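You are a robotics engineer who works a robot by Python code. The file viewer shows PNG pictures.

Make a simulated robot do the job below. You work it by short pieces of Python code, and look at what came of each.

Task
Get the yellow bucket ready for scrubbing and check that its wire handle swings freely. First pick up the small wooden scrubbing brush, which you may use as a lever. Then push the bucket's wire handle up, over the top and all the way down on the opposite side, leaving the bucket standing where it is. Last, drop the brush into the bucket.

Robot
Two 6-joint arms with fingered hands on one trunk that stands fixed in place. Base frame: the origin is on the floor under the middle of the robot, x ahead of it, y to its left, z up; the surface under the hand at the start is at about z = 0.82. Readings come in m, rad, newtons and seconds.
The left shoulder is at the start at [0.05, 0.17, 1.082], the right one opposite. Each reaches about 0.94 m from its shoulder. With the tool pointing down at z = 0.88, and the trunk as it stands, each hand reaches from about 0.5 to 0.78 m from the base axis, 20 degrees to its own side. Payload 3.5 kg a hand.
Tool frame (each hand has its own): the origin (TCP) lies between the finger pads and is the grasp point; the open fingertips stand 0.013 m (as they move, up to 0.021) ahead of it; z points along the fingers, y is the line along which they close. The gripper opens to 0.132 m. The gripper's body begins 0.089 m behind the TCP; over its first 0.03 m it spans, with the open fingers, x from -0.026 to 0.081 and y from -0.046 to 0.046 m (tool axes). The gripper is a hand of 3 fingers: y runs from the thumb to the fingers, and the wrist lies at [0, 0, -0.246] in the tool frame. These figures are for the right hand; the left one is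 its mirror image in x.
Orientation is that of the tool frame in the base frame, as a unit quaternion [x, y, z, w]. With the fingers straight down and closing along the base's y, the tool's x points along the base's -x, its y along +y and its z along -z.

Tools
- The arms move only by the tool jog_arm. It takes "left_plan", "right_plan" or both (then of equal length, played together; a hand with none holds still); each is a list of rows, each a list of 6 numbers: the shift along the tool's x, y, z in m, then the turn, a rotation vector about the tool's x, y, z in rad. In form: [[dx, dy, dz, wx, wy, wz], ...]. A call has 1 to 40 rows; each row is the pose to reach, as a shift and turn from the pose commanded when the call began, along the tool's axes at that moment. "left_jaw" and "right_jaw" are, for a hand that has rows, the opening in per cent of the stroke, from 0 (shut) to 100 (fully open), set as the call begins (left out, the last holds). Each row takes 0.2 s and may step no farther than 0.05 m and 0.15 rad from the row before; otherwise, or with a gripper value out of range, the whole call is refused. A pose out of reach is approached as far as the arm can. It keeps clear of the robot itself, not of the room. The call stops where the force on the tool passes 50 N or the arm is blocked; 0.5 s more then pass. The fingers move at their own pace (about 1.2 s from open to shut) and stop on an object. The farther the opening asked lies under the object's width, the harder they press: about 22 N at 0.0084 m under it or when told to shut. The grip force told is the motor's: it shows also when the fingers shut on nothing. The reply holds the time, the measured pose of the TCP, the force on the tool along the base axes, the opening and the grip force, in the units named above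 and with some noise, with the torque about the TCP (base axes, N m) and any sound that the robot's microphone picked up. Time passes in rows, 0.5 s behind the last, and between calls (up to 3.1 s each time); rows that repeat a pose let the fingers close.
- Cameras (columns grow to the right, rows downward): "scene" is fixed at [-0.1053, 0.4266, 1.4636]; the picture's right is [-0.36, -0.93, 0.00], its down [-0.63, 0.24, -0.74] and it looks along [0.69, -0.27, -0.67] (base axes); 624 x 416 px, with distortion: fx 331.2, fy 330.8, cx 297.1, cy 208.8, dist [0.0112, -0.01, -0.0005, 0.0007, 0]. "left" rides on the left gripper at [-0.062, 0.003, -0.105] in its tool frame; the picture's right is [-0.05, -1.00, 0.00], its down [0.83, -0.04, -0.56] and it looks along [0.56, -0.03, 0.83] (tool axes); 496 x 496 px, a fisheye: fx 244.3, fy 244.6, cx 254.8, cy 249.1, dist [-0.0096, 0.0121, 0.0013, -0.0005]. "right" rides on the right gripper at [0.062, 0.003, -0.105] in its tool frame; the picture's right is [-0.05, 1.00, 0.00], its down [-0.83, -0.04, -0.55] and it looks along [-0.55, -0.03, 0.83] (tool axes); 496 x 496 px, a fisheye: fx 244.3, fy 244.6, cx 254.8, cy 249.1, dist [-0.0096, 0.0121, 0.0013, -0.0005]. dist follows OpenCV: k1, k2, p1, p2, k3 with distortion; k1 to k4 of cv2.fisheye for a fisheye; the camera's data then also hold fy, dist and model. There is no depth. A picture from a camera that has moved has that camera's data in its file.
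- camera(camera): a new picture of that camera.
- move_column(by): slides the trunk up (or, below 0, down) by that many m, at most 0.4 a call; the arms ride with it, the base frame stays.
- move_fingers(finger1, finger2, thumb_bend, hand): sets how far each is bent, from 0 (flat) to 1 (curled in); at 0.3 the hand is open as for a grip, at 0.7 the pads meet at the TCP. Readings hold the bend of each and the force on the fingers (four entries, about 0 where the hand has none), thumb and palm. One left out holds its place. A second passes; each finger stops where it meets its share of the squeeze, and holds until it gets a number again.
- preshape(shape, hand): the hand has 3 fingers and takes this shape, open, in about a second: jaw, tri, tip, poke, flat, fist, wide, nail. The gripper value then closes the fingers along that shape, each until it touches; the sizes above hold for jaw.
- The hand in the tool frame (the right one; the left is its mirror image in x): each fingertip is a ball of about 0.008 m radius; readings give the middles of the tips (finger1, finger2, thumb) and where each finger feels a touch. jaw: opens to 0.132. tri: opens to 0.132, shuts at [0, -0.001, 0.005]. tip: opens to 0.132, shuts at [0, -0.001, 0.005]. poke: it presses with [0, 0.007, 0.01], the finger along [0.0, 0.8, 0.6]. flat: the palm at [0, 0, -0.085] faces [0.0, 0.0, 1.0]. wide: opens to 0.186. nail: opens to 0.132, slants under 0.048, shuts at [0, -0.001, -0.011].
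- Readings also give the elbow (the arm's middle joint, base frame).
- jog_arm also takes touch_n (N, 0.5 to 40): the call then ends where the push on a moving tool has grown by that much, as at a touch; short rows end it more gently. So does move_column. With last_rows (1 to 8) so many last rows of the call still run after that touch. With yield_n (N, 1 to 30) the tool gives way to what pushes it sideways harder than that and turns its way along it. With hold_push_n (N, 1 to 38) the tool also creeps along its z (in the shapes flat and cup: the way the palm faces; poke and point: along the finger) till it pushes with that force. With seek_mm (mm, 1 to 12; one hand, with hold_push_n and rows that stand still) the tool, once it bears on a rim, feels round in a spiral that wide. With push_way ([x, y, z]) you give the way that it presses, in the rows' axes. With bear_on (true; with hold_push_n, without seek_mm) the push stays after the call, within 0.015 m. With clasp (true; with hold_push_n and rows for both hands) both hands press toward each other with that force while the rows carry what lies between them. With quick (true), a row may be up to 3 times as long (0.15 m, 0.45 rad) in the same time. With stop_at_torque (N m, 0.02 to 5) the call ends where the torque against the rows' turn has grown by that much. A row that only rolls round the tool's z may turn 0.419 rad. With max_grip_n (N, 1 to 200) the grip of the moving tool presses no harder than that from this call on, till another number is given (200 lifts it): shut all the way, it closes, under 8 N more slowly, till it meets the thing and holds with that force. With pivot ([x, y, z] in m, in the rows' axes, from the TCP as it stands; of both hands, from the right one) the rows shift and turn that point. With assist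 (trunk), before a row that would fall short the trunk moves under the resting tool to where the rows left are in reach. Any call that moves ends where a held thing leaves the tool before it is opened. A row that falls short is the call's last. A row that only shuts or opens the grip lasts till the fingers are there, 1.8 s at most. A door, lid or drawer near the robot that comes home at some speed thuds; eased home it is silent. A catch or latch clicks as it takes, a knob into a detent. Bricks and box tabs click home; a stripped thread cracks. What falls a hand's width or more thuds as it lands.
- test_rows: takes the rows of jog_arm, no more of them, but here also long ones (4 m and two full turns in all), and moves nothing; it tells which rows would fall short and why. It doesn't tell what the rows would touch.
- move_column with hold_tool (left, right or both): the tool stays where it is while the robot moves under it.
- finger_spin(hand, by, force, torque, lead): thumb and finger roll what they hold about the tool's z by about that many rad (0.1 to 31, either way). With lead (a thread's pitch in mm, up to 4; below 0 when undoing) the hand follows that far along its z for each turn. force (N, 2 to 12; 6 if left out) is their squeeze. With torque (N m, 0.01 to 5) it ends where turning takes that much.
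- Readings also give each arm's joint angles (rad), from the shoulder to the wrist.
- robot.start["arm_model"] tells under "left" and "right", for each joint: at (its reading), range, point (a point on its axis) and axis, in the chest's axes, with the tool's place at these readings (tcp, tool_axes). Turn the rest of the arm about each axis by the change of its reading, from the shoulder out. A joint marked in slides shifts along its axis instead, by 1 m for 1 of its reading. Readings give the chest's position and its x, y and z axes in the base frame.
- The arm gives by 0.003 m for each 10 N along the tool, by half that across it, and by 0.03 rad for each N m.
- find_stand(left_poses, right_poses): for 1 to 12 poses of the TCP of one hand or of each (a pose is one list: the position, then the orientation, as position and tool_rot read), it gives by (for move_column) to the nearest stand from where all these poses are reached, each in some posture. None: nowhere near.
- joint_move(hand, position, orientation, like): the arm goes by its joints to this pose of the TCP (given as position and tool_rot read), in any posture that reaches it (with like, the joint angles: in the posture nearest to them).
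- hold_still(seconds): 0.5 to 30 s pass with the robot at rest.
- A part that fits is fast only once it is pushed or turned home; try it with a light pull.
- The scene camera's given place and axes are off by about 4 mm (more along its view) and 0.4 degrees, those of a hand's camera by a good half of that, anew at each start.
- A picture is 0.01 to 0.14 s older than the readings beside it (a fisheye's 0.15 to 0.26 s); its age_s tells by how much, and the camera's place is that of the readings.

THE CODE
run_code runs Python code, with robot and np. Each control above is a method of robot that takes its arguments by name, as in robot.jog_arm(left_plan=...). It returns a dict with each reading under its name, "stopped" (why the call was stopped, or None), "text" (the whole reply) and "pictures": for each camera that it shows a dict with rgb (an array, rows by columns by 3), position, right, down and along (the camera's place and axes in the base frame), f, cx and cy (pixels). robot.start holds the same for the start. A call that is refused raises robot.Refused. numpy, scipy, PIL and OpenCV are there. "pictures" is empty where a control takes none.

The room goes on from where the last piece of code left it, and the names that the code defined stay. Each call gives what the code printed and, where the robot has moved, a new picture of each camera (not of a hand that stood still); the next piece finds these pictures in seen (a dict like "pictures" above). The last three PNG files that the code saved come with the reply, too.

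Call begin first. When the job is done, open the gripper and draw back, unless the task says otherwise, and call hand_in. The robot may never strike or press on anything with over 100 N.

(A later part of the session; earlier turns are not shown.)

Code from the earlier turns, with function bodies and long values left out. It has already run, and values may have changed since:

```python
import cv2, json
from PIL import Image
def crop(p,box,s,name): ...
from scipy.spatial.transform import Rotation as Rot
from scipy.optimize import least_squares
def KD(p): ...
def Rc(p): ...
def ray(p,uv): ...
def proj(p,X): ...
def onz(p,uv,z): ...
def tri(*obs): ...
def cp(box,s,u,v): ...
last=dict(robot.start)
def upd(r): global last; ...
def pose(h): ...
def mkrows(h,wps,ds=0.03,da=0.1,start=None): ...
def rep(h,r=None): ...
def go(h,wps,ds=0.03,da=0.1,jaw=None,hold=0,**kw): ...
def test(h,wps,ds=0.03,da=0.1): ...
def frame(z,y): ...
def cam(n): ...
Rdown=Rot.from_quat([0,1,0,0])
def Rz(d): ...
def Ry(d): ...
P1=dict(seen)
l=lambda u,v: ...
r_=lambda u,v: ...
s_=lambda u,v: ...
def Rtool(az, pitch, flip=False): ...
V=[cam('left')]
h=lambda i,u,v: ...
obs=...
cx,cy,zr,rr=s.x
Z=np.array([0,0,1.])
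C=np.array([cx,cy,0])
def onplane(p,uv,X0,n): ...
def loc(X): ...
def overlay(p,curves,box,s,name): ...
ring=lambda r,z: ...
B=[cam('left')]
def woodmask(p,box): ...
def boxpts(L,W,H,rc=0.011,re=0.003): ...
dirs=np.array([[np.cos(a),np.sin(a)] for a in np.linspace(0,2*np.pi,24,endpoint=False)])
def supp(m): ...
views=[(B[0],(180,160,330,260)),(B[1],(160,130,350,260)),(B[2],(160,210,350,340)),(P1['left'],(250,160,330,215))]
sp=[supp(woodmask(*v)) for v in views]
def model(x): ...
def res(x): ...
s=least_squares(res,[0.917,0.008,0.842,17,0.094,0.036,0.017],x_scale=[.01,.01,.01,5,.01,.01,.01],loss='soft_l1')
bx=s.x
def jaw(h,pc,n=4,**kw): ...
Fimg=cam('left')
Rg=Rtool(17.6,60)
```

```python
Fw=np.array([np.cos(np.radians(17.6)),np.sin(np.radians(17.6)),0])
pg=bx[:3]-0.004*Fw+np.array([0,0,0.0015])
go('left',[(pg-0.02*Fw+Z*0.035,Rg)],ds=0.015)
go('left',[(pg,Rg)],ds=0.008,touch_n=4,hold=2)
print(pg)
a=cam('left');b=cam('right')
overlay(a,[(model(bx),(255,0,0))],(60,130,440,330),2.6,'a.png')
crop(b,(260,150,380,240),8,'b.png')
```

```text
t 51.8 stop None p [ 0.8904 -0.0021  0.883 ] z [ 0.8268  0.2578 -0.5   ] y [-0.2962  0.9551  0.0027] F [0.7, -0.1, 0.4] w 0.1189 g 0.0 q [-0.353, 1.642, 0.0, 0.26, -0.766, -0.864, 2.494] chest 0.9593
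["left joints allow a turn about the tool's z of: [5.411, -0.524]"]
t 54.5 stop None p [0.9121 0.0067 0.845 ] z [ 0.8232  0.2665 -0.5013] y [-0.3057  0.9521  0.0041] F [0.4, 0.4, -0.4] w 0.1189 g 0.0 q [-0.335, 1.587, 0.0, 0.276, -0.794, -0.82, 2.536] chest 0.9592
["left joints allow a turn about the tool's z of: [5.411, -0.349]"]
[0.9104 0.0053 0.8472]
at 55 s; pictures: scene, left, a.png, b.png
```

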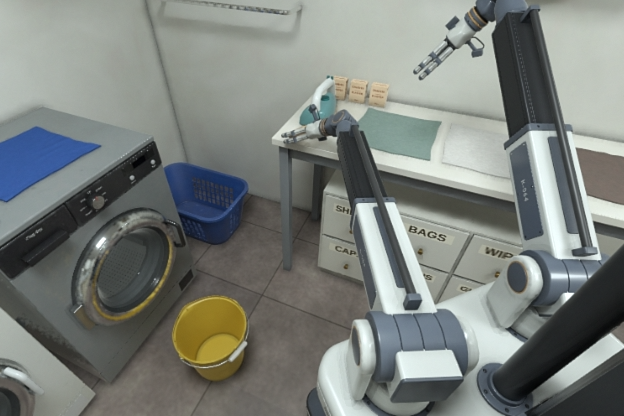

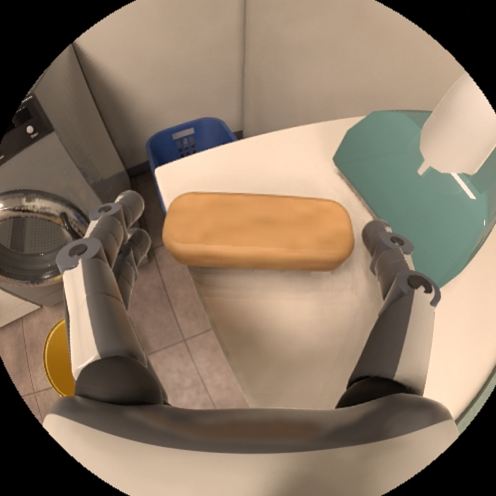

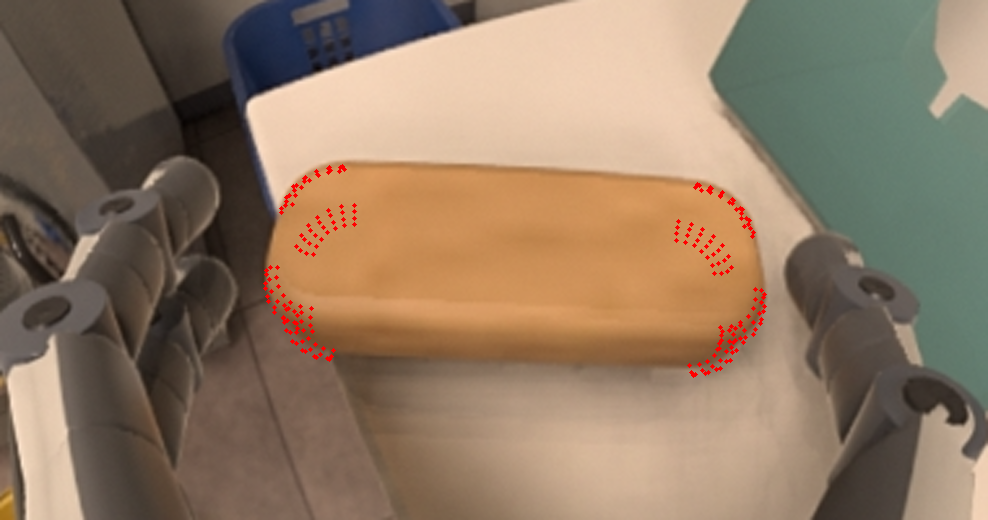

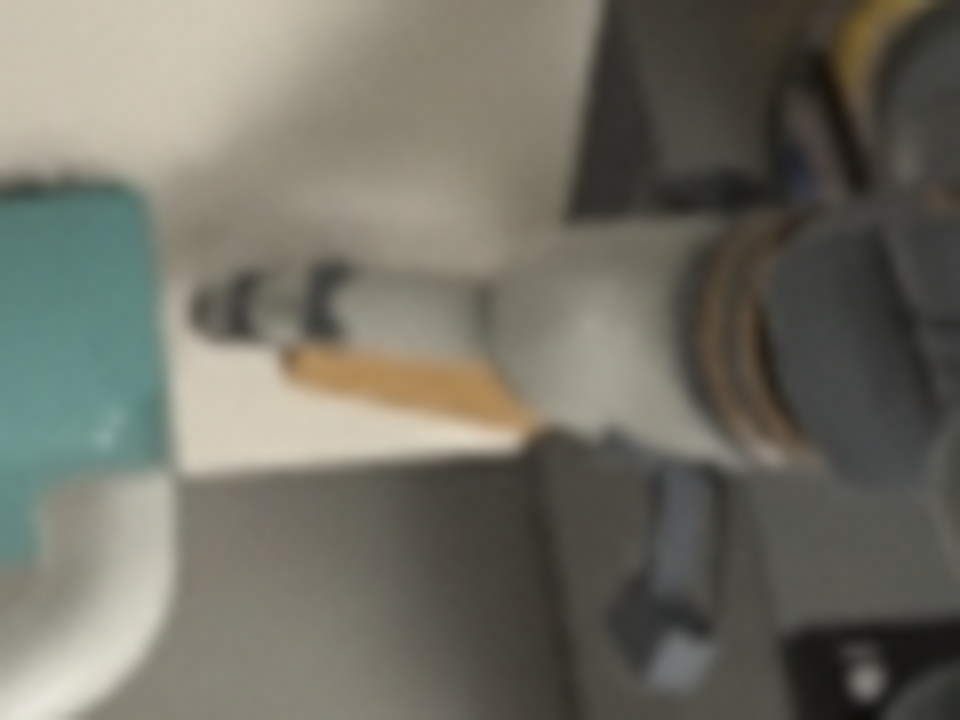

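```python
upd(robot.jog_arm(left_plan=[list(np.r_[Rg.inv().apply([0,-0.0008,0.002]),0,0,0])]*3)); rep('left')
a=cam('left')
p,R=pose('left')
def sph(c,r,p):
    d=c-p['position'];d/=np.linalg.norm(d);e=np.cross(d,[0,0,1]);e/=np.linalg.norm(e);f=np.cross(d,e)
    tt=np.linspace(0,2*np.pi,20);return c+r*(np.outer(np.cos(tt),e)+np.outer(np.sin(tt),f))
tips=p+R.apply(last['left_fingertips'])
print(Rz(-17.6).apply(tips-bx[:3]))
overlay(a,[(model(bx),(255,0,0))]+[(sph(t_,0.008,a),(0,255,0)) for t_ in tips],(60,130,440,330),2.6,'a.png')
```

```text
t 55.4 stop None p [0.9107 0.0053 0.8486] z [ 0.8259  0.2643 -0.4981] y [-0.3054  0.9522 -0.001 ] F [-0.3, 0.5, 0.8] w 0.1189 g 0.0 q [-0.335, 1.59, 0.0, 0.276, -0.798, -0.817, 2.541] chest 0.9592
[[ 0.0066  0.067   0.0112]
 [-0.0056  0.0669 -0.0098]
 [-0.0004 -0.0693  0.0009]]
at 55 s; pictures: scene, left, a.png
```

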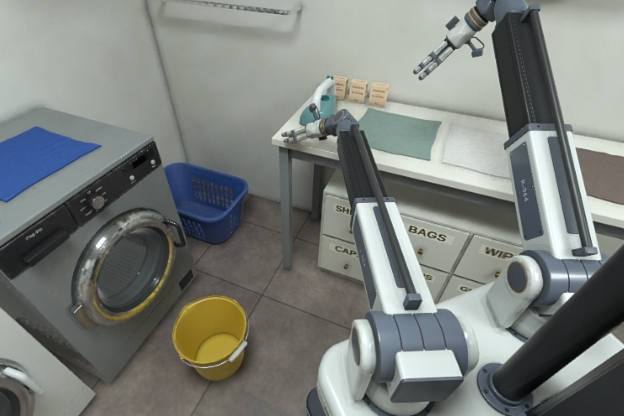

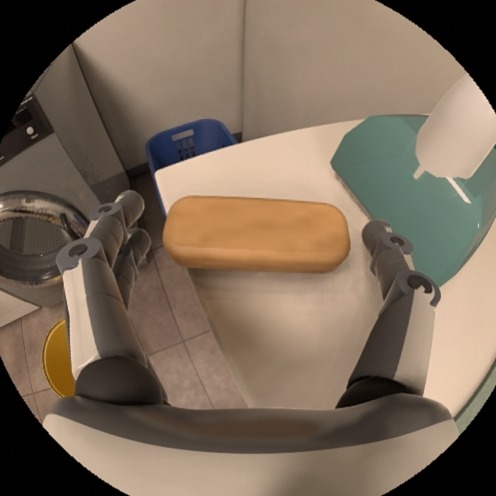

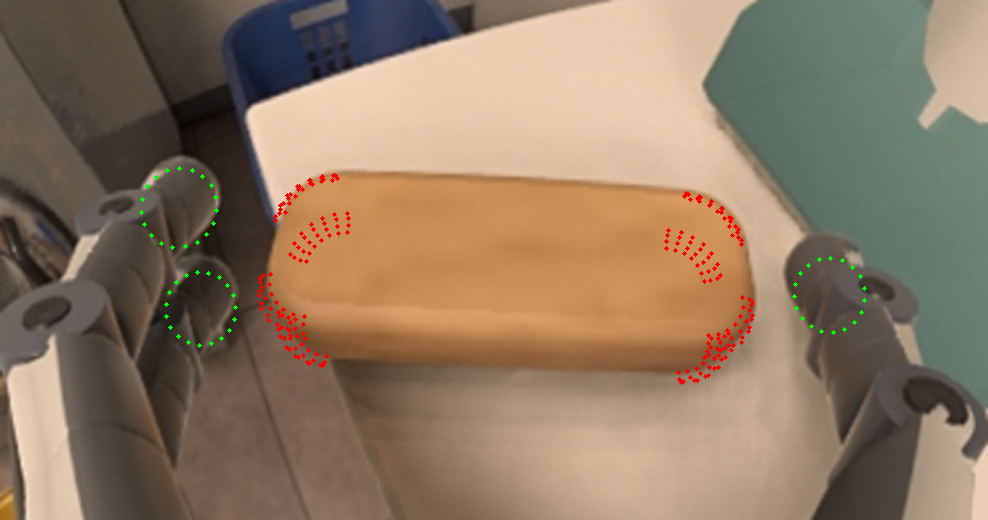

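```python
upd(robot.jog_arm(left_plan=[list(np.r_[Rg.inv().apply([0,0,-0.0012]),0,0,0])]*2)); rep('left')
jaw('left',76,n=3)
r=jaw('left',0,n=6,max_grip_n=10); print(r['text'])
```

```text
t 55.8 stop None p [0.9114 0.0063 0.8476] z [ 0.8259  0.2643 -0.4981] y [-0.3054  0.9522 -0.001 ] F [-0.3, -0.1, 0.3] w 0.1189 g 0.0 q [-0.335, 1.587, 0.0, 0.276, -0.799, -0.815, 2.545] chest 0.9592
None 0.1005 0.0 [[-0.0124, 0.0574, 0.0061], [0.0118, 0.0579, 0.0058], [-0.0007, -0.0583, 0.0052]] [0.1, 0.0, 0.1, 0.1, 0.0, 0.0] [1.0, -0.7, -0.6]
None 0.0869 9.9 [[-0.0122, 0.0513, 0.0049], [0.0126, 0.0531, 0.005], [-0.0001, -0.0548, 0.0047]] [4.9, 5.0, 0.0, 0.1, 10.0, 0.0] [0.5, 0.0, 0.5]
t: 59.5
left_position: [0.9115, 0.0063, 0.8476]
left_tool_rot: [-0.134, 0.855, 0.078, 0.495]
left_wrist_force: [0.5, 0.0, 0.5]
left_mean force: [0.17, 0.08, -0.06]
left_ft_torque: [-0.02, 0.02, 0.01]
left_width: 0.0869
left_gripper_force: 9.9
left_shape: jaw
left_bend: [0.44, 0.43, 0.43]
left_finger forces: [4.9, 5.0, 0.0, 0.1, 10.0, 0.0]
left_fingertips: [[-0.0122, 0.0513, 0.0049], [0.0126, 0.0531, 0.005], [-0.0001, -0.0548, 0.0047]]
left_touch: [[-0.0089, 0.0457, 0.0037], [0.0093, 0.0468, 0.0037], [-0.0006, -0.0481, 0.003]]
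left_joint angles: [-0.335, 1.587, 0.0, 0.276, -0.799, -0.815, 2.543]
left_elbow: [0.6119, -0.0276, 0.9691]
right_position: [0.7123, -0.322, 1.1116]
right_tool_rot: [-0.316, 0.9, 0.099, 0.285]
right_wrist_force: [-0.8, -1.1, -0.3]
right_mean force: [0.0, -0.02, 0.0]
right_ft_torque: [-0.01, 0.0, 0.0]
right_width: 0.1317
right_gripper_force: 0.1
right_shape: jaw
right_bend: [0.3, 0.3, 0.3]
right_finger forces: [0.0, 0.0, 0.0, 0.0, 0.0, 0.0]
right_fingertips: [[0.0126, 0.0743, 0.0053], [-0.0116, 0.074, 0.0054], [-0.0006, -0.075, 0.0045]]
right_joint angles: [0.412, 2.105, 0.0, 0.278, 0.543, -1.756, -2.459]
right_elbow: [0.5205, -0.3744, 1.264]
left joints allow a turn about the tool's z of: [5.411, -0.349]
trunk travel left (down, up): [-0.447, 0.263]
chest position: [0.0018, -0.0004, 0.9592]
chest axes: [[1.0, 0.0, -0.0012], [0.0, 1.0, 0.0005], [0.0012, -0.0005, 1.0]]
at 60 s; pictures: scene, left
```

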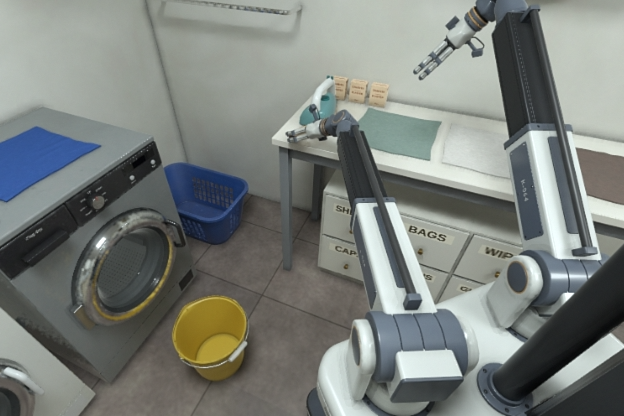

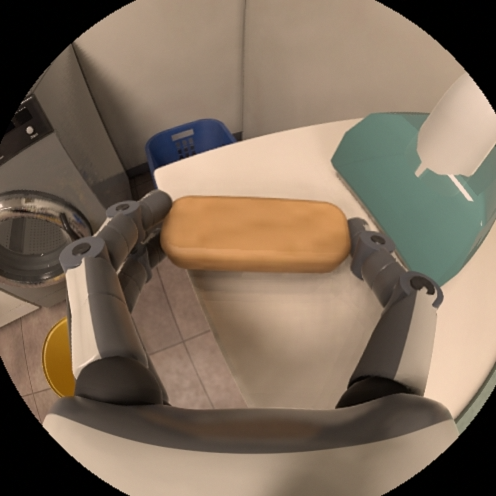

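```python
def brush_in_tool(p_img,x0=None):
    # fit the wood's pose in the tool frame from the left picture
    p,R=pose('left'); m=woodmask(p_img,(150,150,365,300)); s_=supp(m)
    pts=boxpts(*bx[4:7])
    def mod(x): return p+R.apply((Rb0*Rot.from_rotvec(x[3:6])).apply(pts)+x[:3])
    f=lambda x:np.r_[(proj(p_img,mod(x))@dirs.T).max(0)-s_,(x[:3]-tb0)*300,x[3:6]*10]
    s=least_squares(f,np.r_[tb0,0,0,0],x_scale=[.01]*3+[.1]*3); return s.x,np.abs(s.fun).mean()
p,R=pose('left'); tb0=R.inv().apply(bx[:3]-p); Rb0=R.inv()*Rz(bx[3])
print(tb0,brush_in_tool(seen['left']))
go('left',[(p+Z*0.02-0.003*Fw,R)],ds=0.005,hold=2)
print(last['left_fingertips'],last['left_finger forces'],brush_in_tool(cam('left')))
p,R=pose('left')
go('left',[(p+Z*0.04-0.04*Fw,R)],ds=0.01,hold=4)
print(last['left_fingertips'],last['left_finger forces'],brush_in_tool(cam('left')),last.get('left_mean force'))
```

```text
[ 0.0003 -0.0006  0.0032] (array([-0.0064, -0.0078, -0.0103,  0.4068,  0.1392,  0.4006]), np.float64(2.6101846274020297))
t 61.0 stop None p [0.9084 0.0048 0.8673] z [ 0.8259  0.2643 -0.4981] y [-0.3054  0.9522 -0.001 ] F [0.2, -0.3, -0.4] w 0.087 g 9.9 q [-0.337, 1.616, 0.0, 0.276, -0.782, -0.838, 2.519] chest 0.9592
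["left joints allow a turn about the tool's z of: [5.411, -0.349]"]
[[-0.0122, 0.0513, 0.0049], [0.0126, 0.0531, 0.005], [-0.0001, -0.0548, 0.0047]] [4.9, 5.1, 0.1, 0.0, 10.1, 0.0] (array([-0.0045, -0.0055, -0.006 ,  0.2922, -0.0049,  0.2993]), np.float64(2.408566473738046))
t 63.1 stop None p [ 0.8719 -0.0083  0.9073] z [ 0.8251  0.2669 -0.498 ] y [-0.308   0.9514 -0.0003] F [0.3, 0.0, -1.0] w 0.087 g 10.2 q [-0.375, 1.677, 0.0, 0.248, -0.77, -0.908, 2.496] chest 0.9592
["left joints allow a turn about the tool's z of: [5.411, -0.524]"]
[[-0.0122, 0.0513, 0.0049], [0.0126, 0.0531, 0.005], [0.0005, -0.0542, 0.0039]] [4.9, 5.1, 0.0, 0.1, 10.1, 0.1] (array([-0.0012, -0.0016,  0.0029,  0.0117,  0.0458,  0.0192]), np.float64(0.6967596530810776)) [-0.1, -0.04, -0.63]
at 63 s; pictures: scene, left
```

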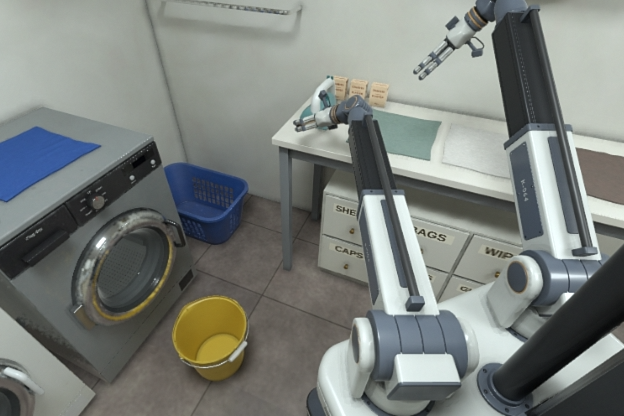

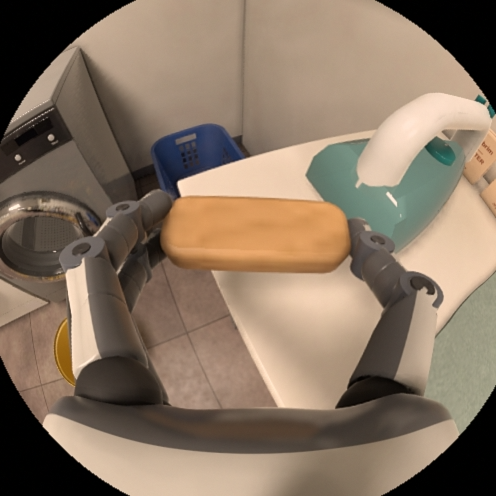

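```python
w=[((0.78,0.06,0.95),Rtool(12,60)),((0.62,0.30,0.92),Rtool(25,40)),((0.52,0.43,0.80),Rtool(33,25))]
r=test('left',w,0.025,0.08)
if 'every row is in reach' in r['text']: go('left',w,0.025,0.08)
wr=[((0.66,-0.12,1.05),Rz(45)*Ry(-25)*Rdown),((0.60,0.08,0.95),Rz(70)*Ry(-15)*Rdown),((0.60,0.10,0.80),Rz(80)*Ry(-10)*Rdown)]
test('right',wr)
```

```text
every row is in reach
left fingertips at the last pose, as now bent (base frame): [[0.502, 0.48, 0.801], [0.483, 0.469, 0.79], [0.55, 0.385, 0.796]]
t 68.7 stop None p [0.5179 0.4285 0.7979] z [ 0.3503  0.2291 -0.9082] y [-0.5411  0.841   0.0034] F [-1.0, -0.4, -1.1] w 0.087 g 10.1 q [0.489, 1.717, 0.0, 0.016, -0.038, -1.285, 1.656] chest 0.9593
["left joints allow a turn about the tool's z of: [4.538, -1.222]"]
every row is in reach
right fingertips at the last pose, as now bent (base frame): [[0.525, 0.103, 0.794], [0.529, 0.126, 0.798], [0.674, 0.088, 0.797]]
at 69 s; pictures: scene, left
```

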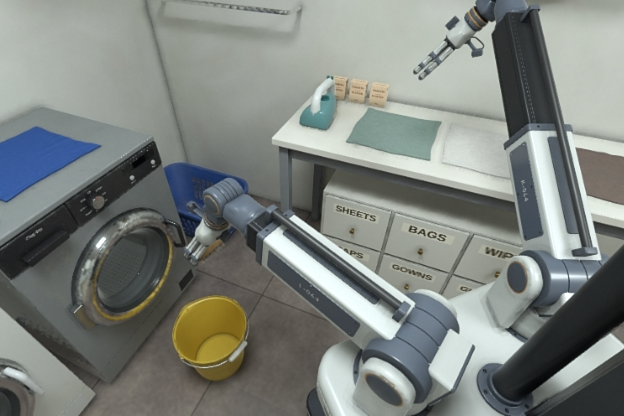

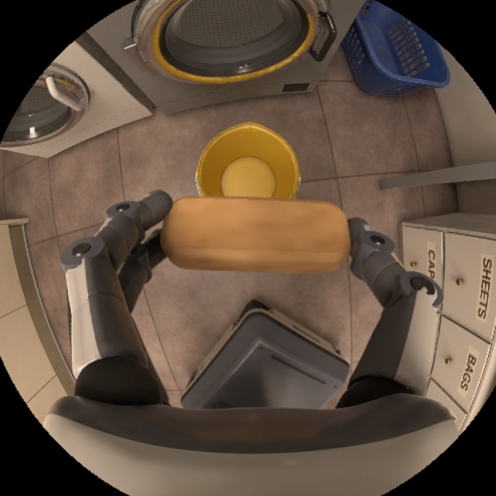

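```python
go('right',wr)
r=upd(robot.move_column(by=-0.26)); rep('left'); rep('right')
```

```text
t 73.7 stop None p [0.6005 0.0997 0.8007] z [ 0.0323  0.1725 -0.9845] y [-0.9842  0.1769 -0.0013] F [-0.5, -1.0, 0.5] w 0.1317 g 0.0 q [-0.398, 1.712, 0.0, 0.175, 0.147, -1.614, -2.552] chest 0.9603
["right joints allow a turn about the tool's z of: [5.411, -0.349]"]
t 77.6 stop None p [0.5186 0.4292 0.539 ] z [ 0.3503  0.2291 -0.9082] y [-0.5411  0.841   0.0034] F [-0.3, -0.3, -0.7] w 0.087 g 9.8 q [0.487, 1.712, 0.0, 0.016, -0.042, -1.279, 1.66] chest 0.7017
t 77.6 stop None p [0.5999 0.1012 0.5401] z [ 0.0326  0.1724 -0.9845] y [-0.9837  0.1797 -0.0011] F [0.3, -0.5, -0.7] w 0.1317 g 0.1 q [-0.398, 1.709, 0.0, 0.175, 0.147, -1.609, -2.552] chest 0.7017
at 78 s; pictures: scene, right, left
```

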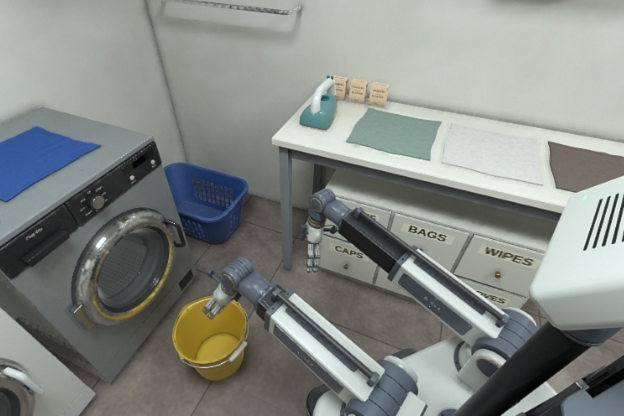

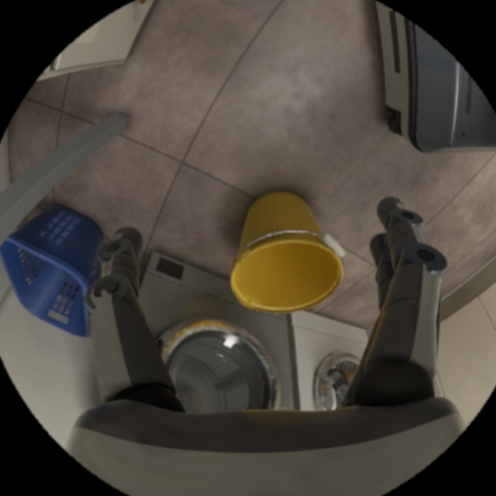

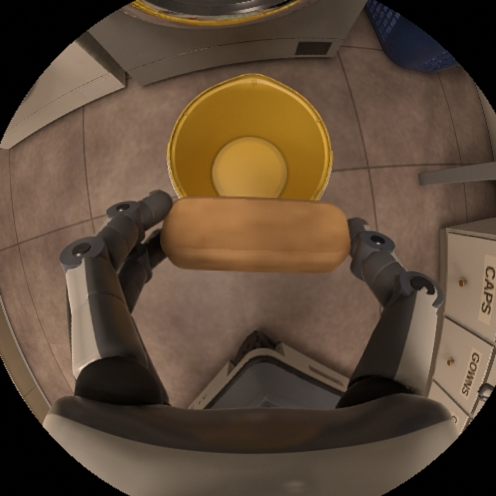

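```python
wr=[((0.59,0.19,0.33),Rz(97)*Ry(-35)*Rdown)]
r=test('right',wr)
if 'every row is in reach' in r['text']: go('right',wr)
tb=np.array([-0.0005,-0.001,0.003]); AZ=33.3
U=np.array([np.cos(np.radians(AZ)),np.sin(np.radians(AZ)),0]);N=np.array([-U[1],U[0],0])
def bp(u,z,lean,n=0.012):
    R=Rtool(AZ,lean); return (C+U*u+N*n+Z*z-R.apply(tb),R)
def where():
    p,R=pose('left'); return loc(p+R.apply(tb))
w=[bp(-0.20,0.42,22),bp(-0.21,0.30,25),bp(-0.21,0.205,25)]
r=test('left',w,0.02)
if 'every row is in reach' in r['text']: go('left',w,0.02,hold=2)
print(where())
def bmodel():
    p,R=pose('left'); return p+R.apply(Rb0.apply(boxpts(*bx[4:7]))+tb)
def gripc(th,zp=0.238,Rr=0.149): return C+U*(-Rr*np.cos(np.radians(th)))+Z*(zp+Rr*np.sin(np.radians(th)))
def gline(th): return gripc(th)+np.outer(np.linspace(-0.045,0.045,10),N)
def show(th=0):
    a=cam('left');b=cam('right')
    cur=[(ring(rr,zr),(255,0,0)),(gline(th),(0,0,255))]
    overlay(a,cur,(90,40,420,300),3,'a.png')
    c=proj(b,gripc(th))[0].astype(int); x0=int(np.clip(c[0]-80,0,336));y0=int(np.clip(c[1]-70,0,356))
    overlay(b,cur+[(bmodel()[::6],(0,255,0))],(x0,y0,x0+160,y0+140),6,'b.png'); return a,b
show()
```

```text
right hand would fall short: row 8 (row 8: joint 6 at its end (1 is at the shoulder); short by 0.026 m and 0.07 rad; another posture of the arm reaches the last pose; with assist the robot looks for a place from which the rows are in reach)
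right fingertips at the last pose, as now bent (base frame): [[0.518, 0.173, 0.32], [0.516, 0.193, 0.333], [0.665, 0.202, 0.328]]
left hand would fall short: row 2, 3, 4, 5, 6, 7, 8, 9, 10, 11, 12, 13, 14, 15, 16, 17, 18, 19, 20 (row 2: joint 3 at its end (1 is at the shoulder); short by 0.013 m and 0.0 rad; another posture of the arm reaches the last pose; with assist the robot looks for a place from which the rows are in reach)
left fingertips at the last pose, as now bent (base frame): [[0.412, 0.437, 0.208], [0.393, 0.427, 0.197], [0.46, 0.344, 0.204]]
[-0.1134 -0.0053  0.5365]
at 78 s; pictures: scene, a.png, b.png
```

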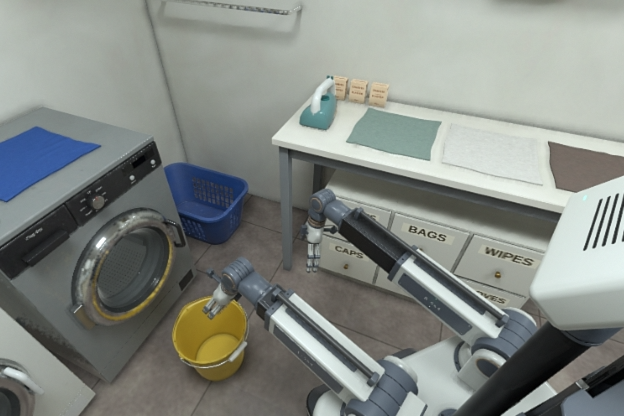

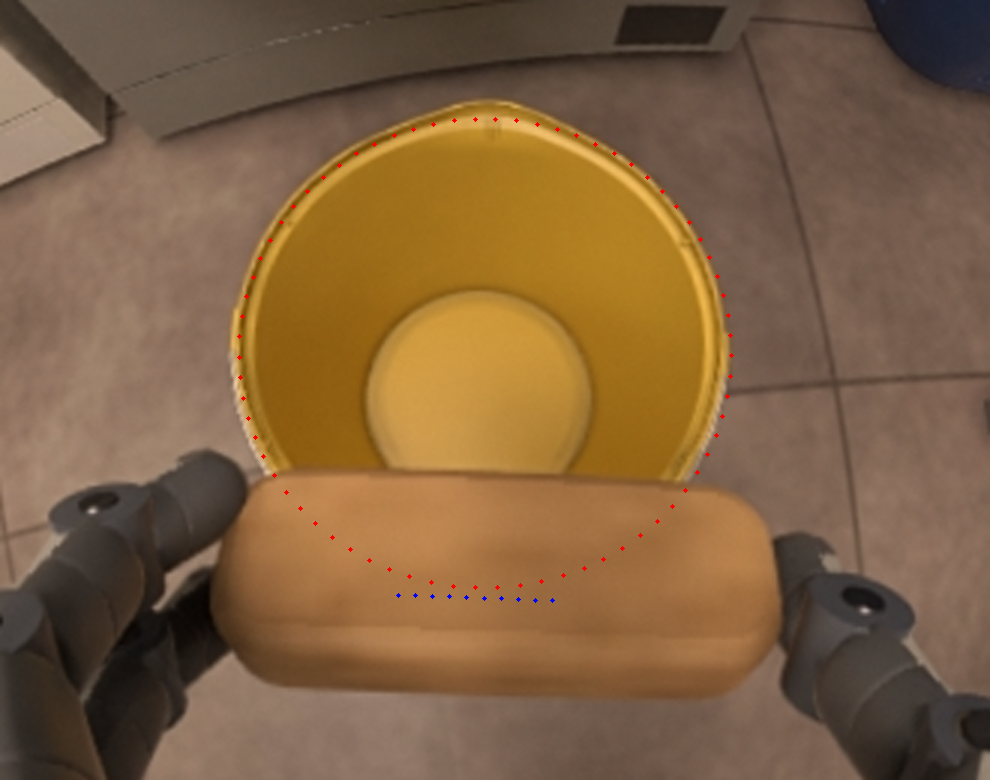

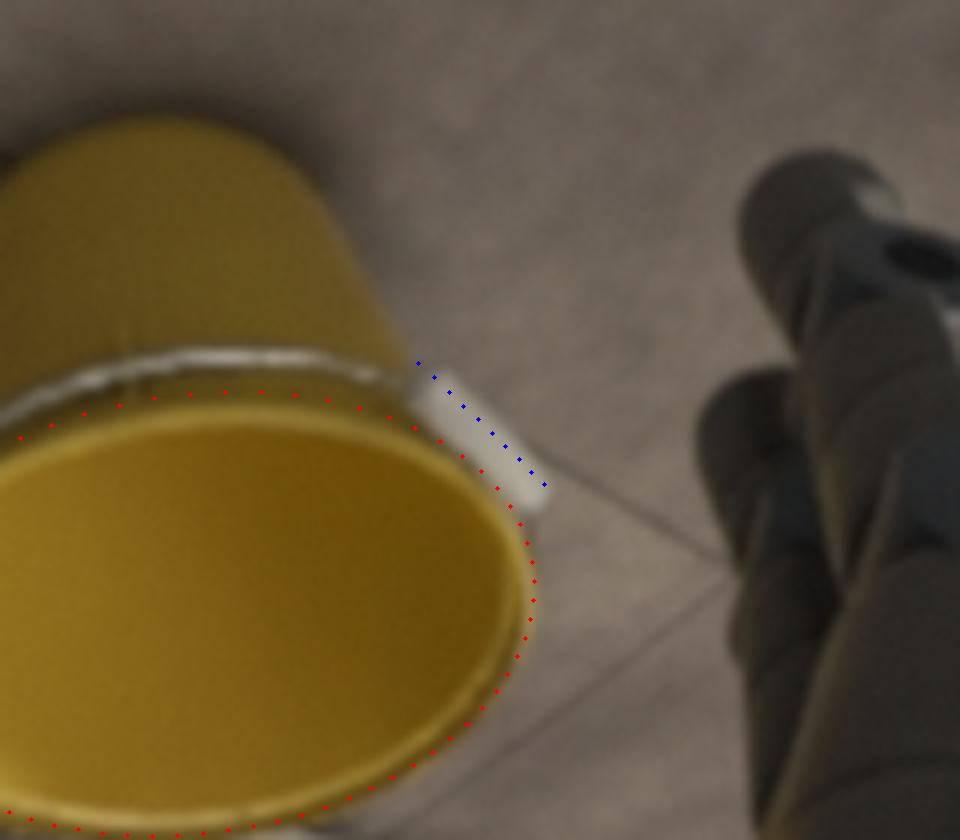

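```python
r=upd(robot.move_column(by=0.06)); rep('left')
def tgo(h,w,ds=0.02,da=0.08,**kw):
    r=test(h,w,ds,da)
    if 'every row is in reach' in r['text']: return go(h,w,ds,da,**kw)
tgo('right',[((0.58,0.17,0.33),Rz(85)*Ry(-32)*Rdown)])
tgo('left',[bp(-0.14,0.50,8),bp(-0.20,0.36,8),bp(-0.21,0.27,15),bp(-0.21,0.205,25)],hold=2)
print(where()); show()
```

```text
t 78.9 stop None p [0.5184 0.4301 0.5997] z [ 0.3503  0.2291 -0.9082] y [-0.5411  0.841   0.0034] F [-0.2, 1.0, -1.2] w 0.087 g 10.1 q [0.487, 1.714, 0.0, 0.016, -0.042, -1.281, 1.66] chest 0.7612
every row is in reach
right fingertips at the last pose, as now bent (base frame): [[0.506, 0.169, 0.32], [0.507, 0.189, 0.333], [0.655, 0.166, 0.327]]
t 82.1 stop None p [0.5789 0.1685 0.3312] z [ 0.0466  0.5283 -0.8478] y [-0.9964  0.0844 -0.0022] F [0.5, 0.2, 0.3] w 0.1317 g 0.0 q [-0.382, 1.192, 0.0, 0.182, 0.599, -1.007, -2.957] chest 0.7612
["right joints allow a turn about the tool's z of: [5.934, 0.0]"]
every row is in reach
left fingertips at the last pose, as now bent (base frame): [[0.413, 0.436, 0.206], [0.393, 0.426, 0.196], [0.461, 0.343, 0.203]]
t 87.2 stop None p [0.4299 0.3877 0.2061] z [ 0.3537  0.2331 -0.9059] y [-0.5527  0.8334 -0.0014] F [0.2, -0.2, 0.1] w 0.0869 g 10.3 q [0.501, 0.789, 0.0, 0.051, -0.099, -0.356, 1.74] chest 0.7612
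["left joints allow a turn about the tool's z of: [4.712, -1.222]"]
[-0.2103  0.0088  0.2036]
at 87 s; pictures: scene, right, left, a.png, b.png
```

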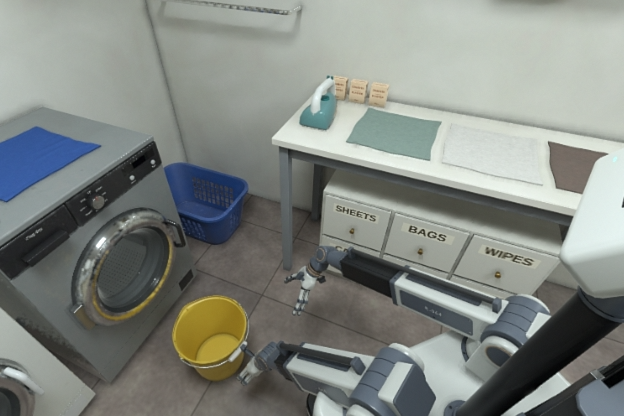

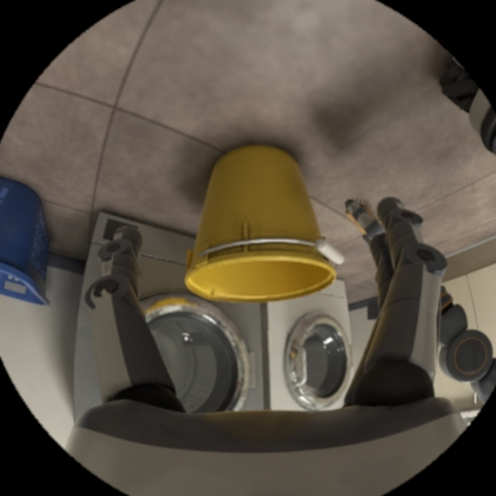

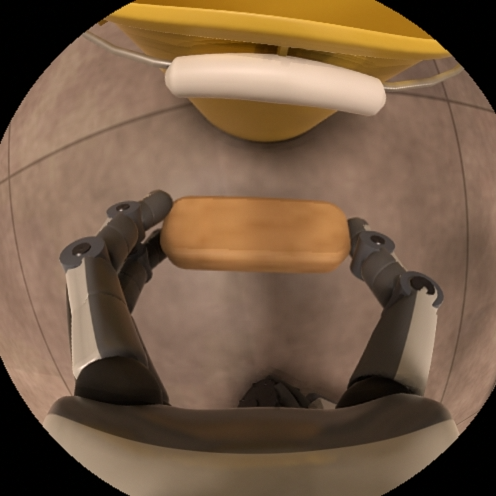

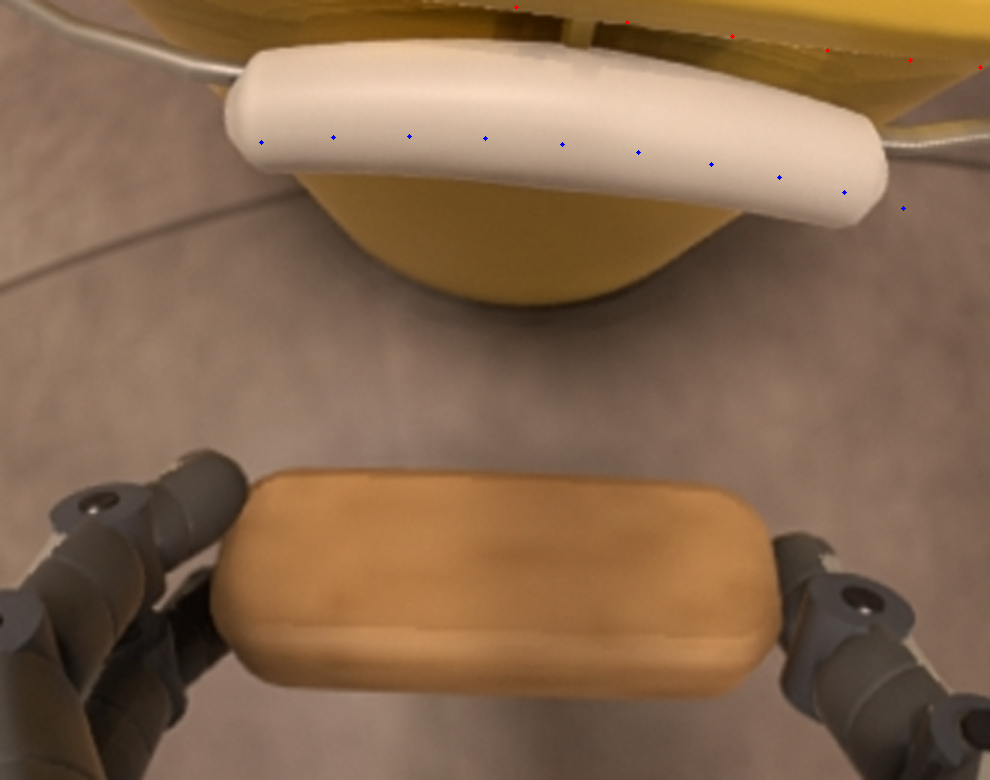

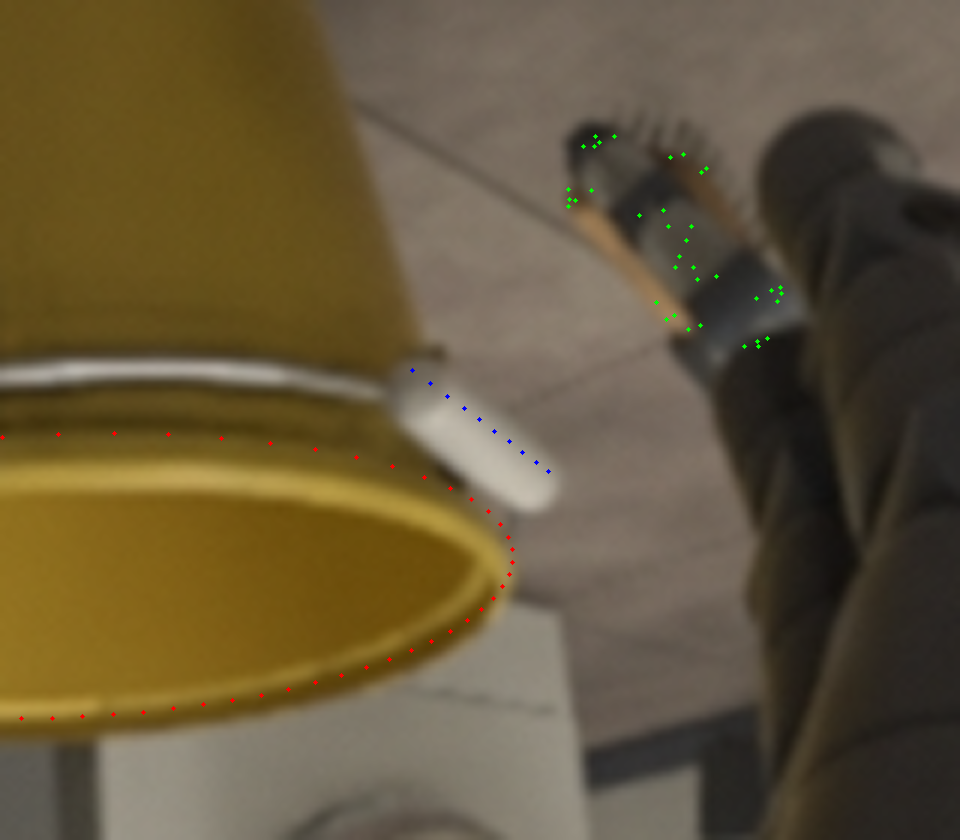

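```python
W=[cam('left')]; WR=cam('right')
tgo('left',[bp(-0.205,0.30,25)],hold=3); W.append(cam('left')); print(where())
tgo('left',[bp(-0.21,0.24,25),bp(-0.205,0.20,25),bp(-0.182,0.20,25)],hold=3); W.append(cam('left')); print(where())
for i,n in enumerate('abc'): crop(W[i],(100,0,430,270),3,n+'.png')
```

```text
left hand would fall short: row 5 (row 5: joint 3 at its end (1 is at the shoulder); short by 0.02 m and 0.0 rad; the last pose is in reach with the trunk moved by 0.05 m; with assist the robot looks for a place from which the rows are in reach)
left fingertips at the last pose, as now bent (base frame): [[0.416, 0.442, 0.303], [0.396, 0.432, 0.293], [0.463, 0.349, 0.299]]
[-0.2103  0.0088  0.2036]
every row is in reach
left fingertips at the last pose, as now bent (base frame): [[0.435, 0.454, 0.203], [0.415, 0.444, 0.193], [0.482, 0.361, 0.199]]
t 90.1 stop None p [0.4497 0.4049 0.2028] z [ 0.3499  0.2324 -0.9075] y [-0.5544  0.8322 -0.0007] F [0.4, -0.2, -0.7] w 0.0869 g 10.1 q [0.517, 0.824, 0.0, 0.072, -0.075, -0.389, 1.703] chest 0.7612
["left joints allow a turn about the tool's z of: [4.712, -1.222]"]
[-0.1843  0.0123  0.2003]
at 90 s; pictures: scene, left, a.png, b.png, c.png
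```

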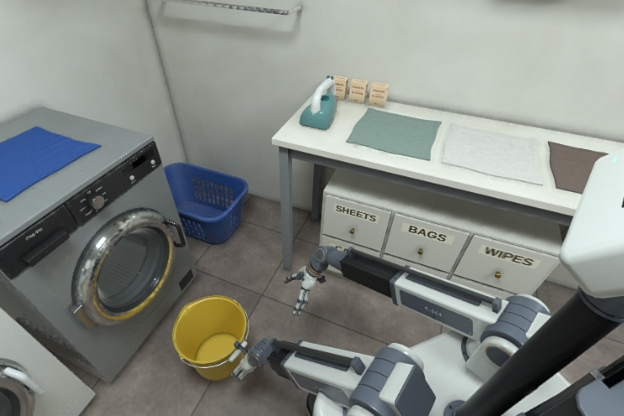

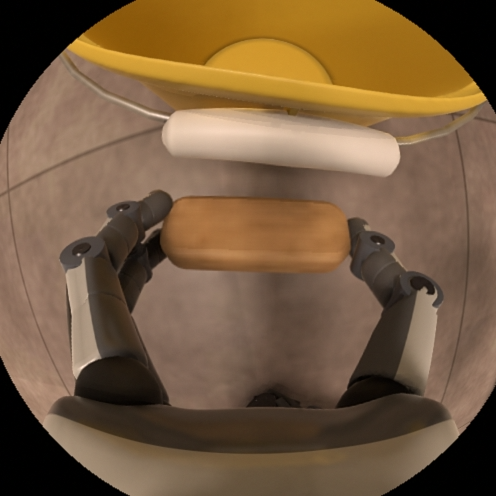

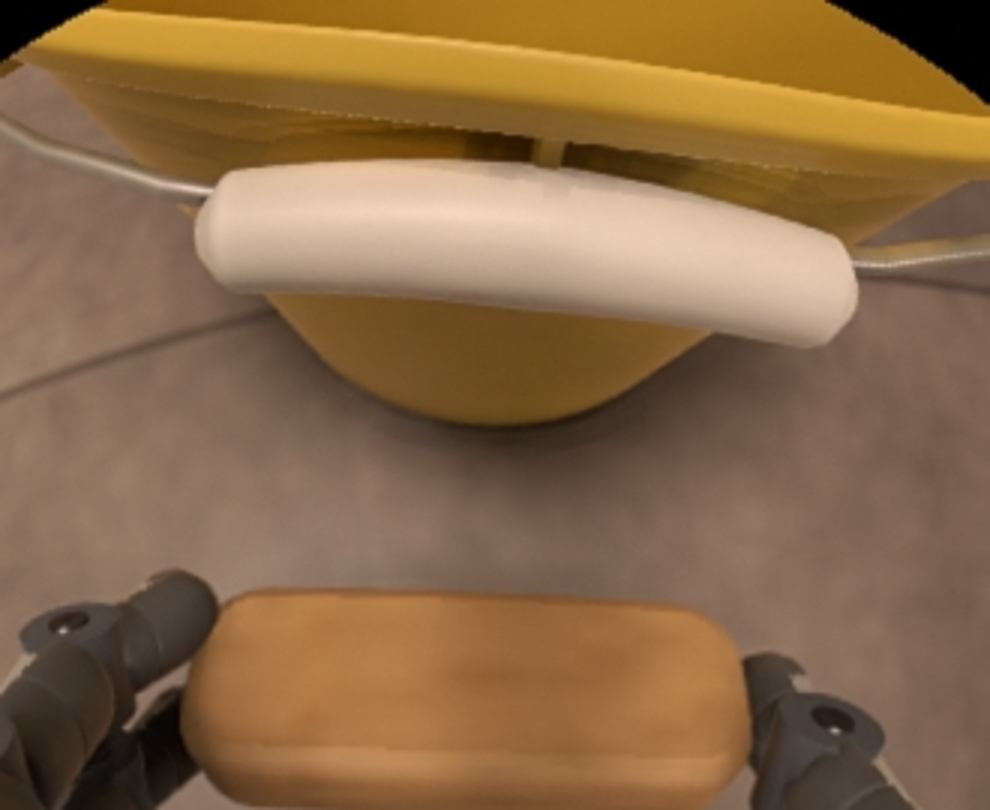

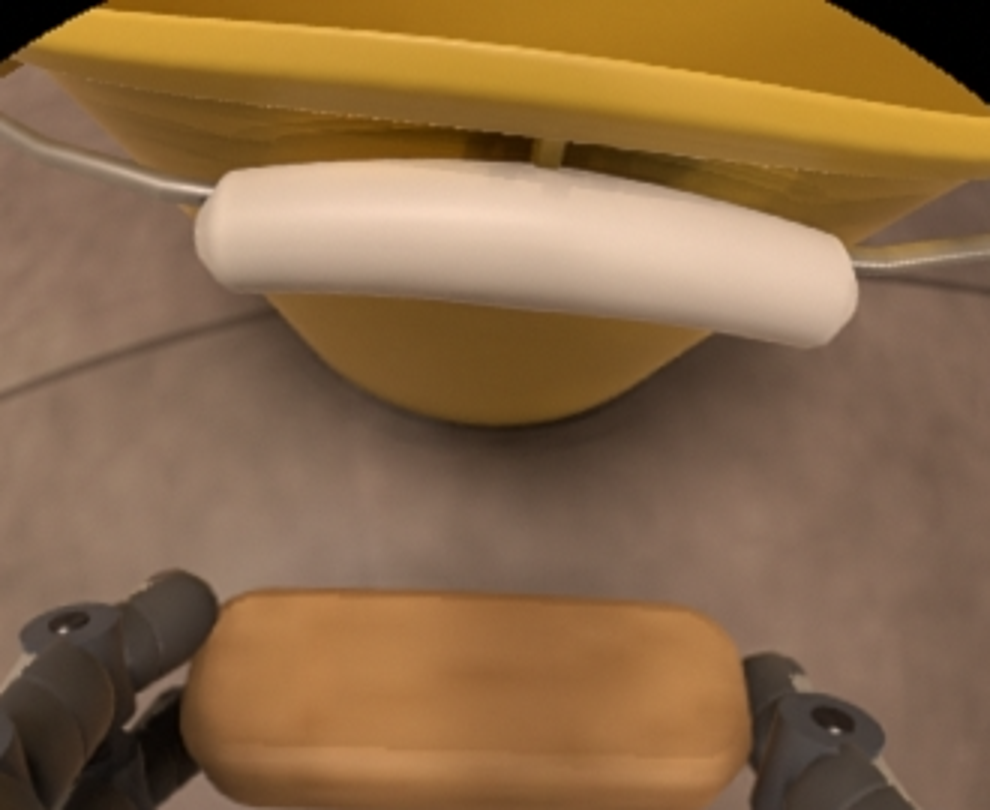

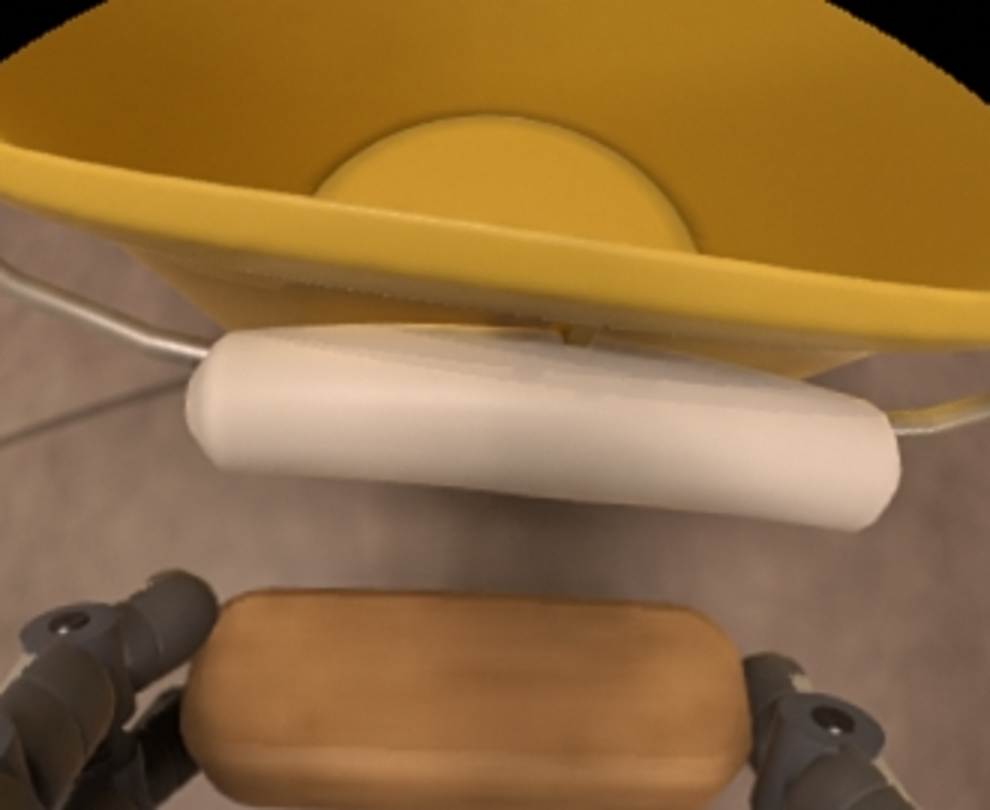

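```python
q=lambda i,u,v:(W[i],cp((100,0),3,u,v))
oL=[q(0,205,228),q(2,196,398),h(0,552,304),h(1,588,399),h(2,617,193),h(3,576,369)]
oR=[q(0,851,288),q(2,893,464),h(0,467,302),h(1,443,393),h(2,398,189),h(3,405,365)]
print(loc(tri(*oL[:2])[0]),loc(tri(*oR[:2])[0]))
print(loc(tri(*oL)[0]),tri(*oL)[1],loc(tri(*oR)[0]),tri(*oR)[1])
def adj(p,x):
    M=Rc(p); M2=M@Rot.from_rotvec(x[3:6]).as_matrix(); d=dict(p); d['position']=p['position']+M@x[:3]; d['right'],d['down'],d['along']=M2.T; return d
oF=[h(0,803,315),h(1,884,370),h(2,933,299),h(3,909,312),h(4,700,5)]
oF2=[h(0,297,396),(Wq:=None) or h(2,194,405),h(1,218,440)][:2]
def res(x):
    o=[]
    for X,ob in((x[6:9],oL),(x[9:12],oR),(np.r_[x[12:14],0],oF),(np.r_[x[14:16],0],oF2)):
        for p,uv in ob:
            o0,d=ray(adj(p,x),uv); v=X-o0; o+=list((v-d*(v@d))/(0.001+0.004*np.linalg.norm(v)))
    return np.r_[o,x[:3]/0.002,x[3:6]/0.004]
s=least_squares(res,np.r_[np.zeros(6),0.4616,0.4533,0.239,0.5112,0.3789,0.238,0.23,0.835,0.83,0.25]);cal=s.x[:6]
print(cal,loc(s.x[6:9]),loc(s.x[9:12]),np.abs(s.fun).max())
GL,GR=s.x[6:9],s.x[9:12]
print('right cam',[loc(onplane(WR,uv,C+N*n_,N)) for uv,n_ in (((339,259),0.045),((322,243),-0.045))])
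def res2(x):
    return [np.hypot(*(onz(adj(V[i],cal),h(i,*uv)[1],x[2])[:2]-x[:2]))-x[3] for i,uv in obs]+[np.hypot(*(onz(adj(W[i],cal),q(i,*uv)[1],x[2])[:2]-x[:2]))-x[3] for i,uv in [(0,(550,105)),(0,(300,70)),(0,(800,140)),(2,(560,305)),(2,(300,265)),(2,(800,335))]]
s=least_squares(res2,[0.61,0.5,0.255,0.135]);print(s.x,loc(np.r_[s.x[:2],0]),s.fun[-6:])
```

```text
[-0.1415  0.0504  0.2359] [-0.1425 -0.0419  0.237 ]
[-0.1494  0.045   0.2452] [0.0021, 0.0046, 0.0025, 0.0017, 0.001, 0.0036] [-0.1479 -0.0396  0.2404] [0.0029, 0.0041, 0.0023, 0.0022, 0.0009, 0.002]
[ 0.0004  0.0019  0.0006 -0.003   0.0015  0.0015] [-0.1464  0.0471  0.2407] [-0.1467 -0.0395  0.2405] 0.9681206514762531
right cam [array([-0.143 ,  0.045 ,  0.2398]), array([-0.1527, -0.045 ,  0.2436])]
[0.6137 0.498  0.2581 0.1417] [0.0021 0.0011 0.    ] [ 0.0006 -0.0008  0.0006  0.0018  0.0015  0.0016]
at 90 s; pictures: none, as the robot has not moved
```

```python
wz=where()
print('brush edge',loc(onz(*q(2,490,592),wz[2]-0.001)),wz)
for zz in(0.25,0.255,0.26): print('rim',zz,loc(onz(*q(2,570,325),zz)),loc(onz(*q(2,570,285),zz)),loc(onz(*q(2,570,238),zz)))
print('grip edges',loc(onz(*q(2,560,335),0.24)),loc(onz(*q(2,550,497),0.24)))
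tgo('left',[bp(-0.166,0.203,25,0.014)],ds=0.005,hold=2,touch_n=3)
print(where()); a,b=show()
```

```text
brush edge [-0.1633  0.0104  0.1993] [-0.1843  0.0123  0.2003]
rim 0.25 [-0.1371  0.006   0.25  ] [-0.1321  0.0061  0.25  ] [-0.1259  0.0062  0.25  ]
rim 0.255 [-0.1394  0.0068  0.255 ] [-0.1347  0.0068  0.255 ] [-0.129   0.0069  0.255 ]
rim 0.26 [-0.1417  0.0075  0.26  ] [-0.1374  0.0076  0.26  ] [-0.1321  0.0076  0.26  ]
grip edges [-0.1339  0.0057  0.24  ] [-0.1544  0.0062  0.24  ]
every row is in reach
left fingertips at the last pose, as now bent (base frame): [[0.45, 0.466, 0.206], [0.43, 0.456, 0.196], [0.497, 0.372, 0.202]]
t 91.4 stop None p [0.4661 0.416  0.205 ] z [ 0.3525  0.2264 -0.908 ] y [-0.5434  0.8395 -0.0017] F [0.7, -0.5, 0.6] w 0.0869 g 10.1 q [0.525, 0.852, 0.0, 0.084, -0.051, -0.417, 1.665] chest 0.7612
["left joints allow a turn about the tool's z of: [4.712, -1.396]"]
[-0.1645  0.0125  0.2025]
at 91 s; pictures: scene, left, a.png, b.png
```

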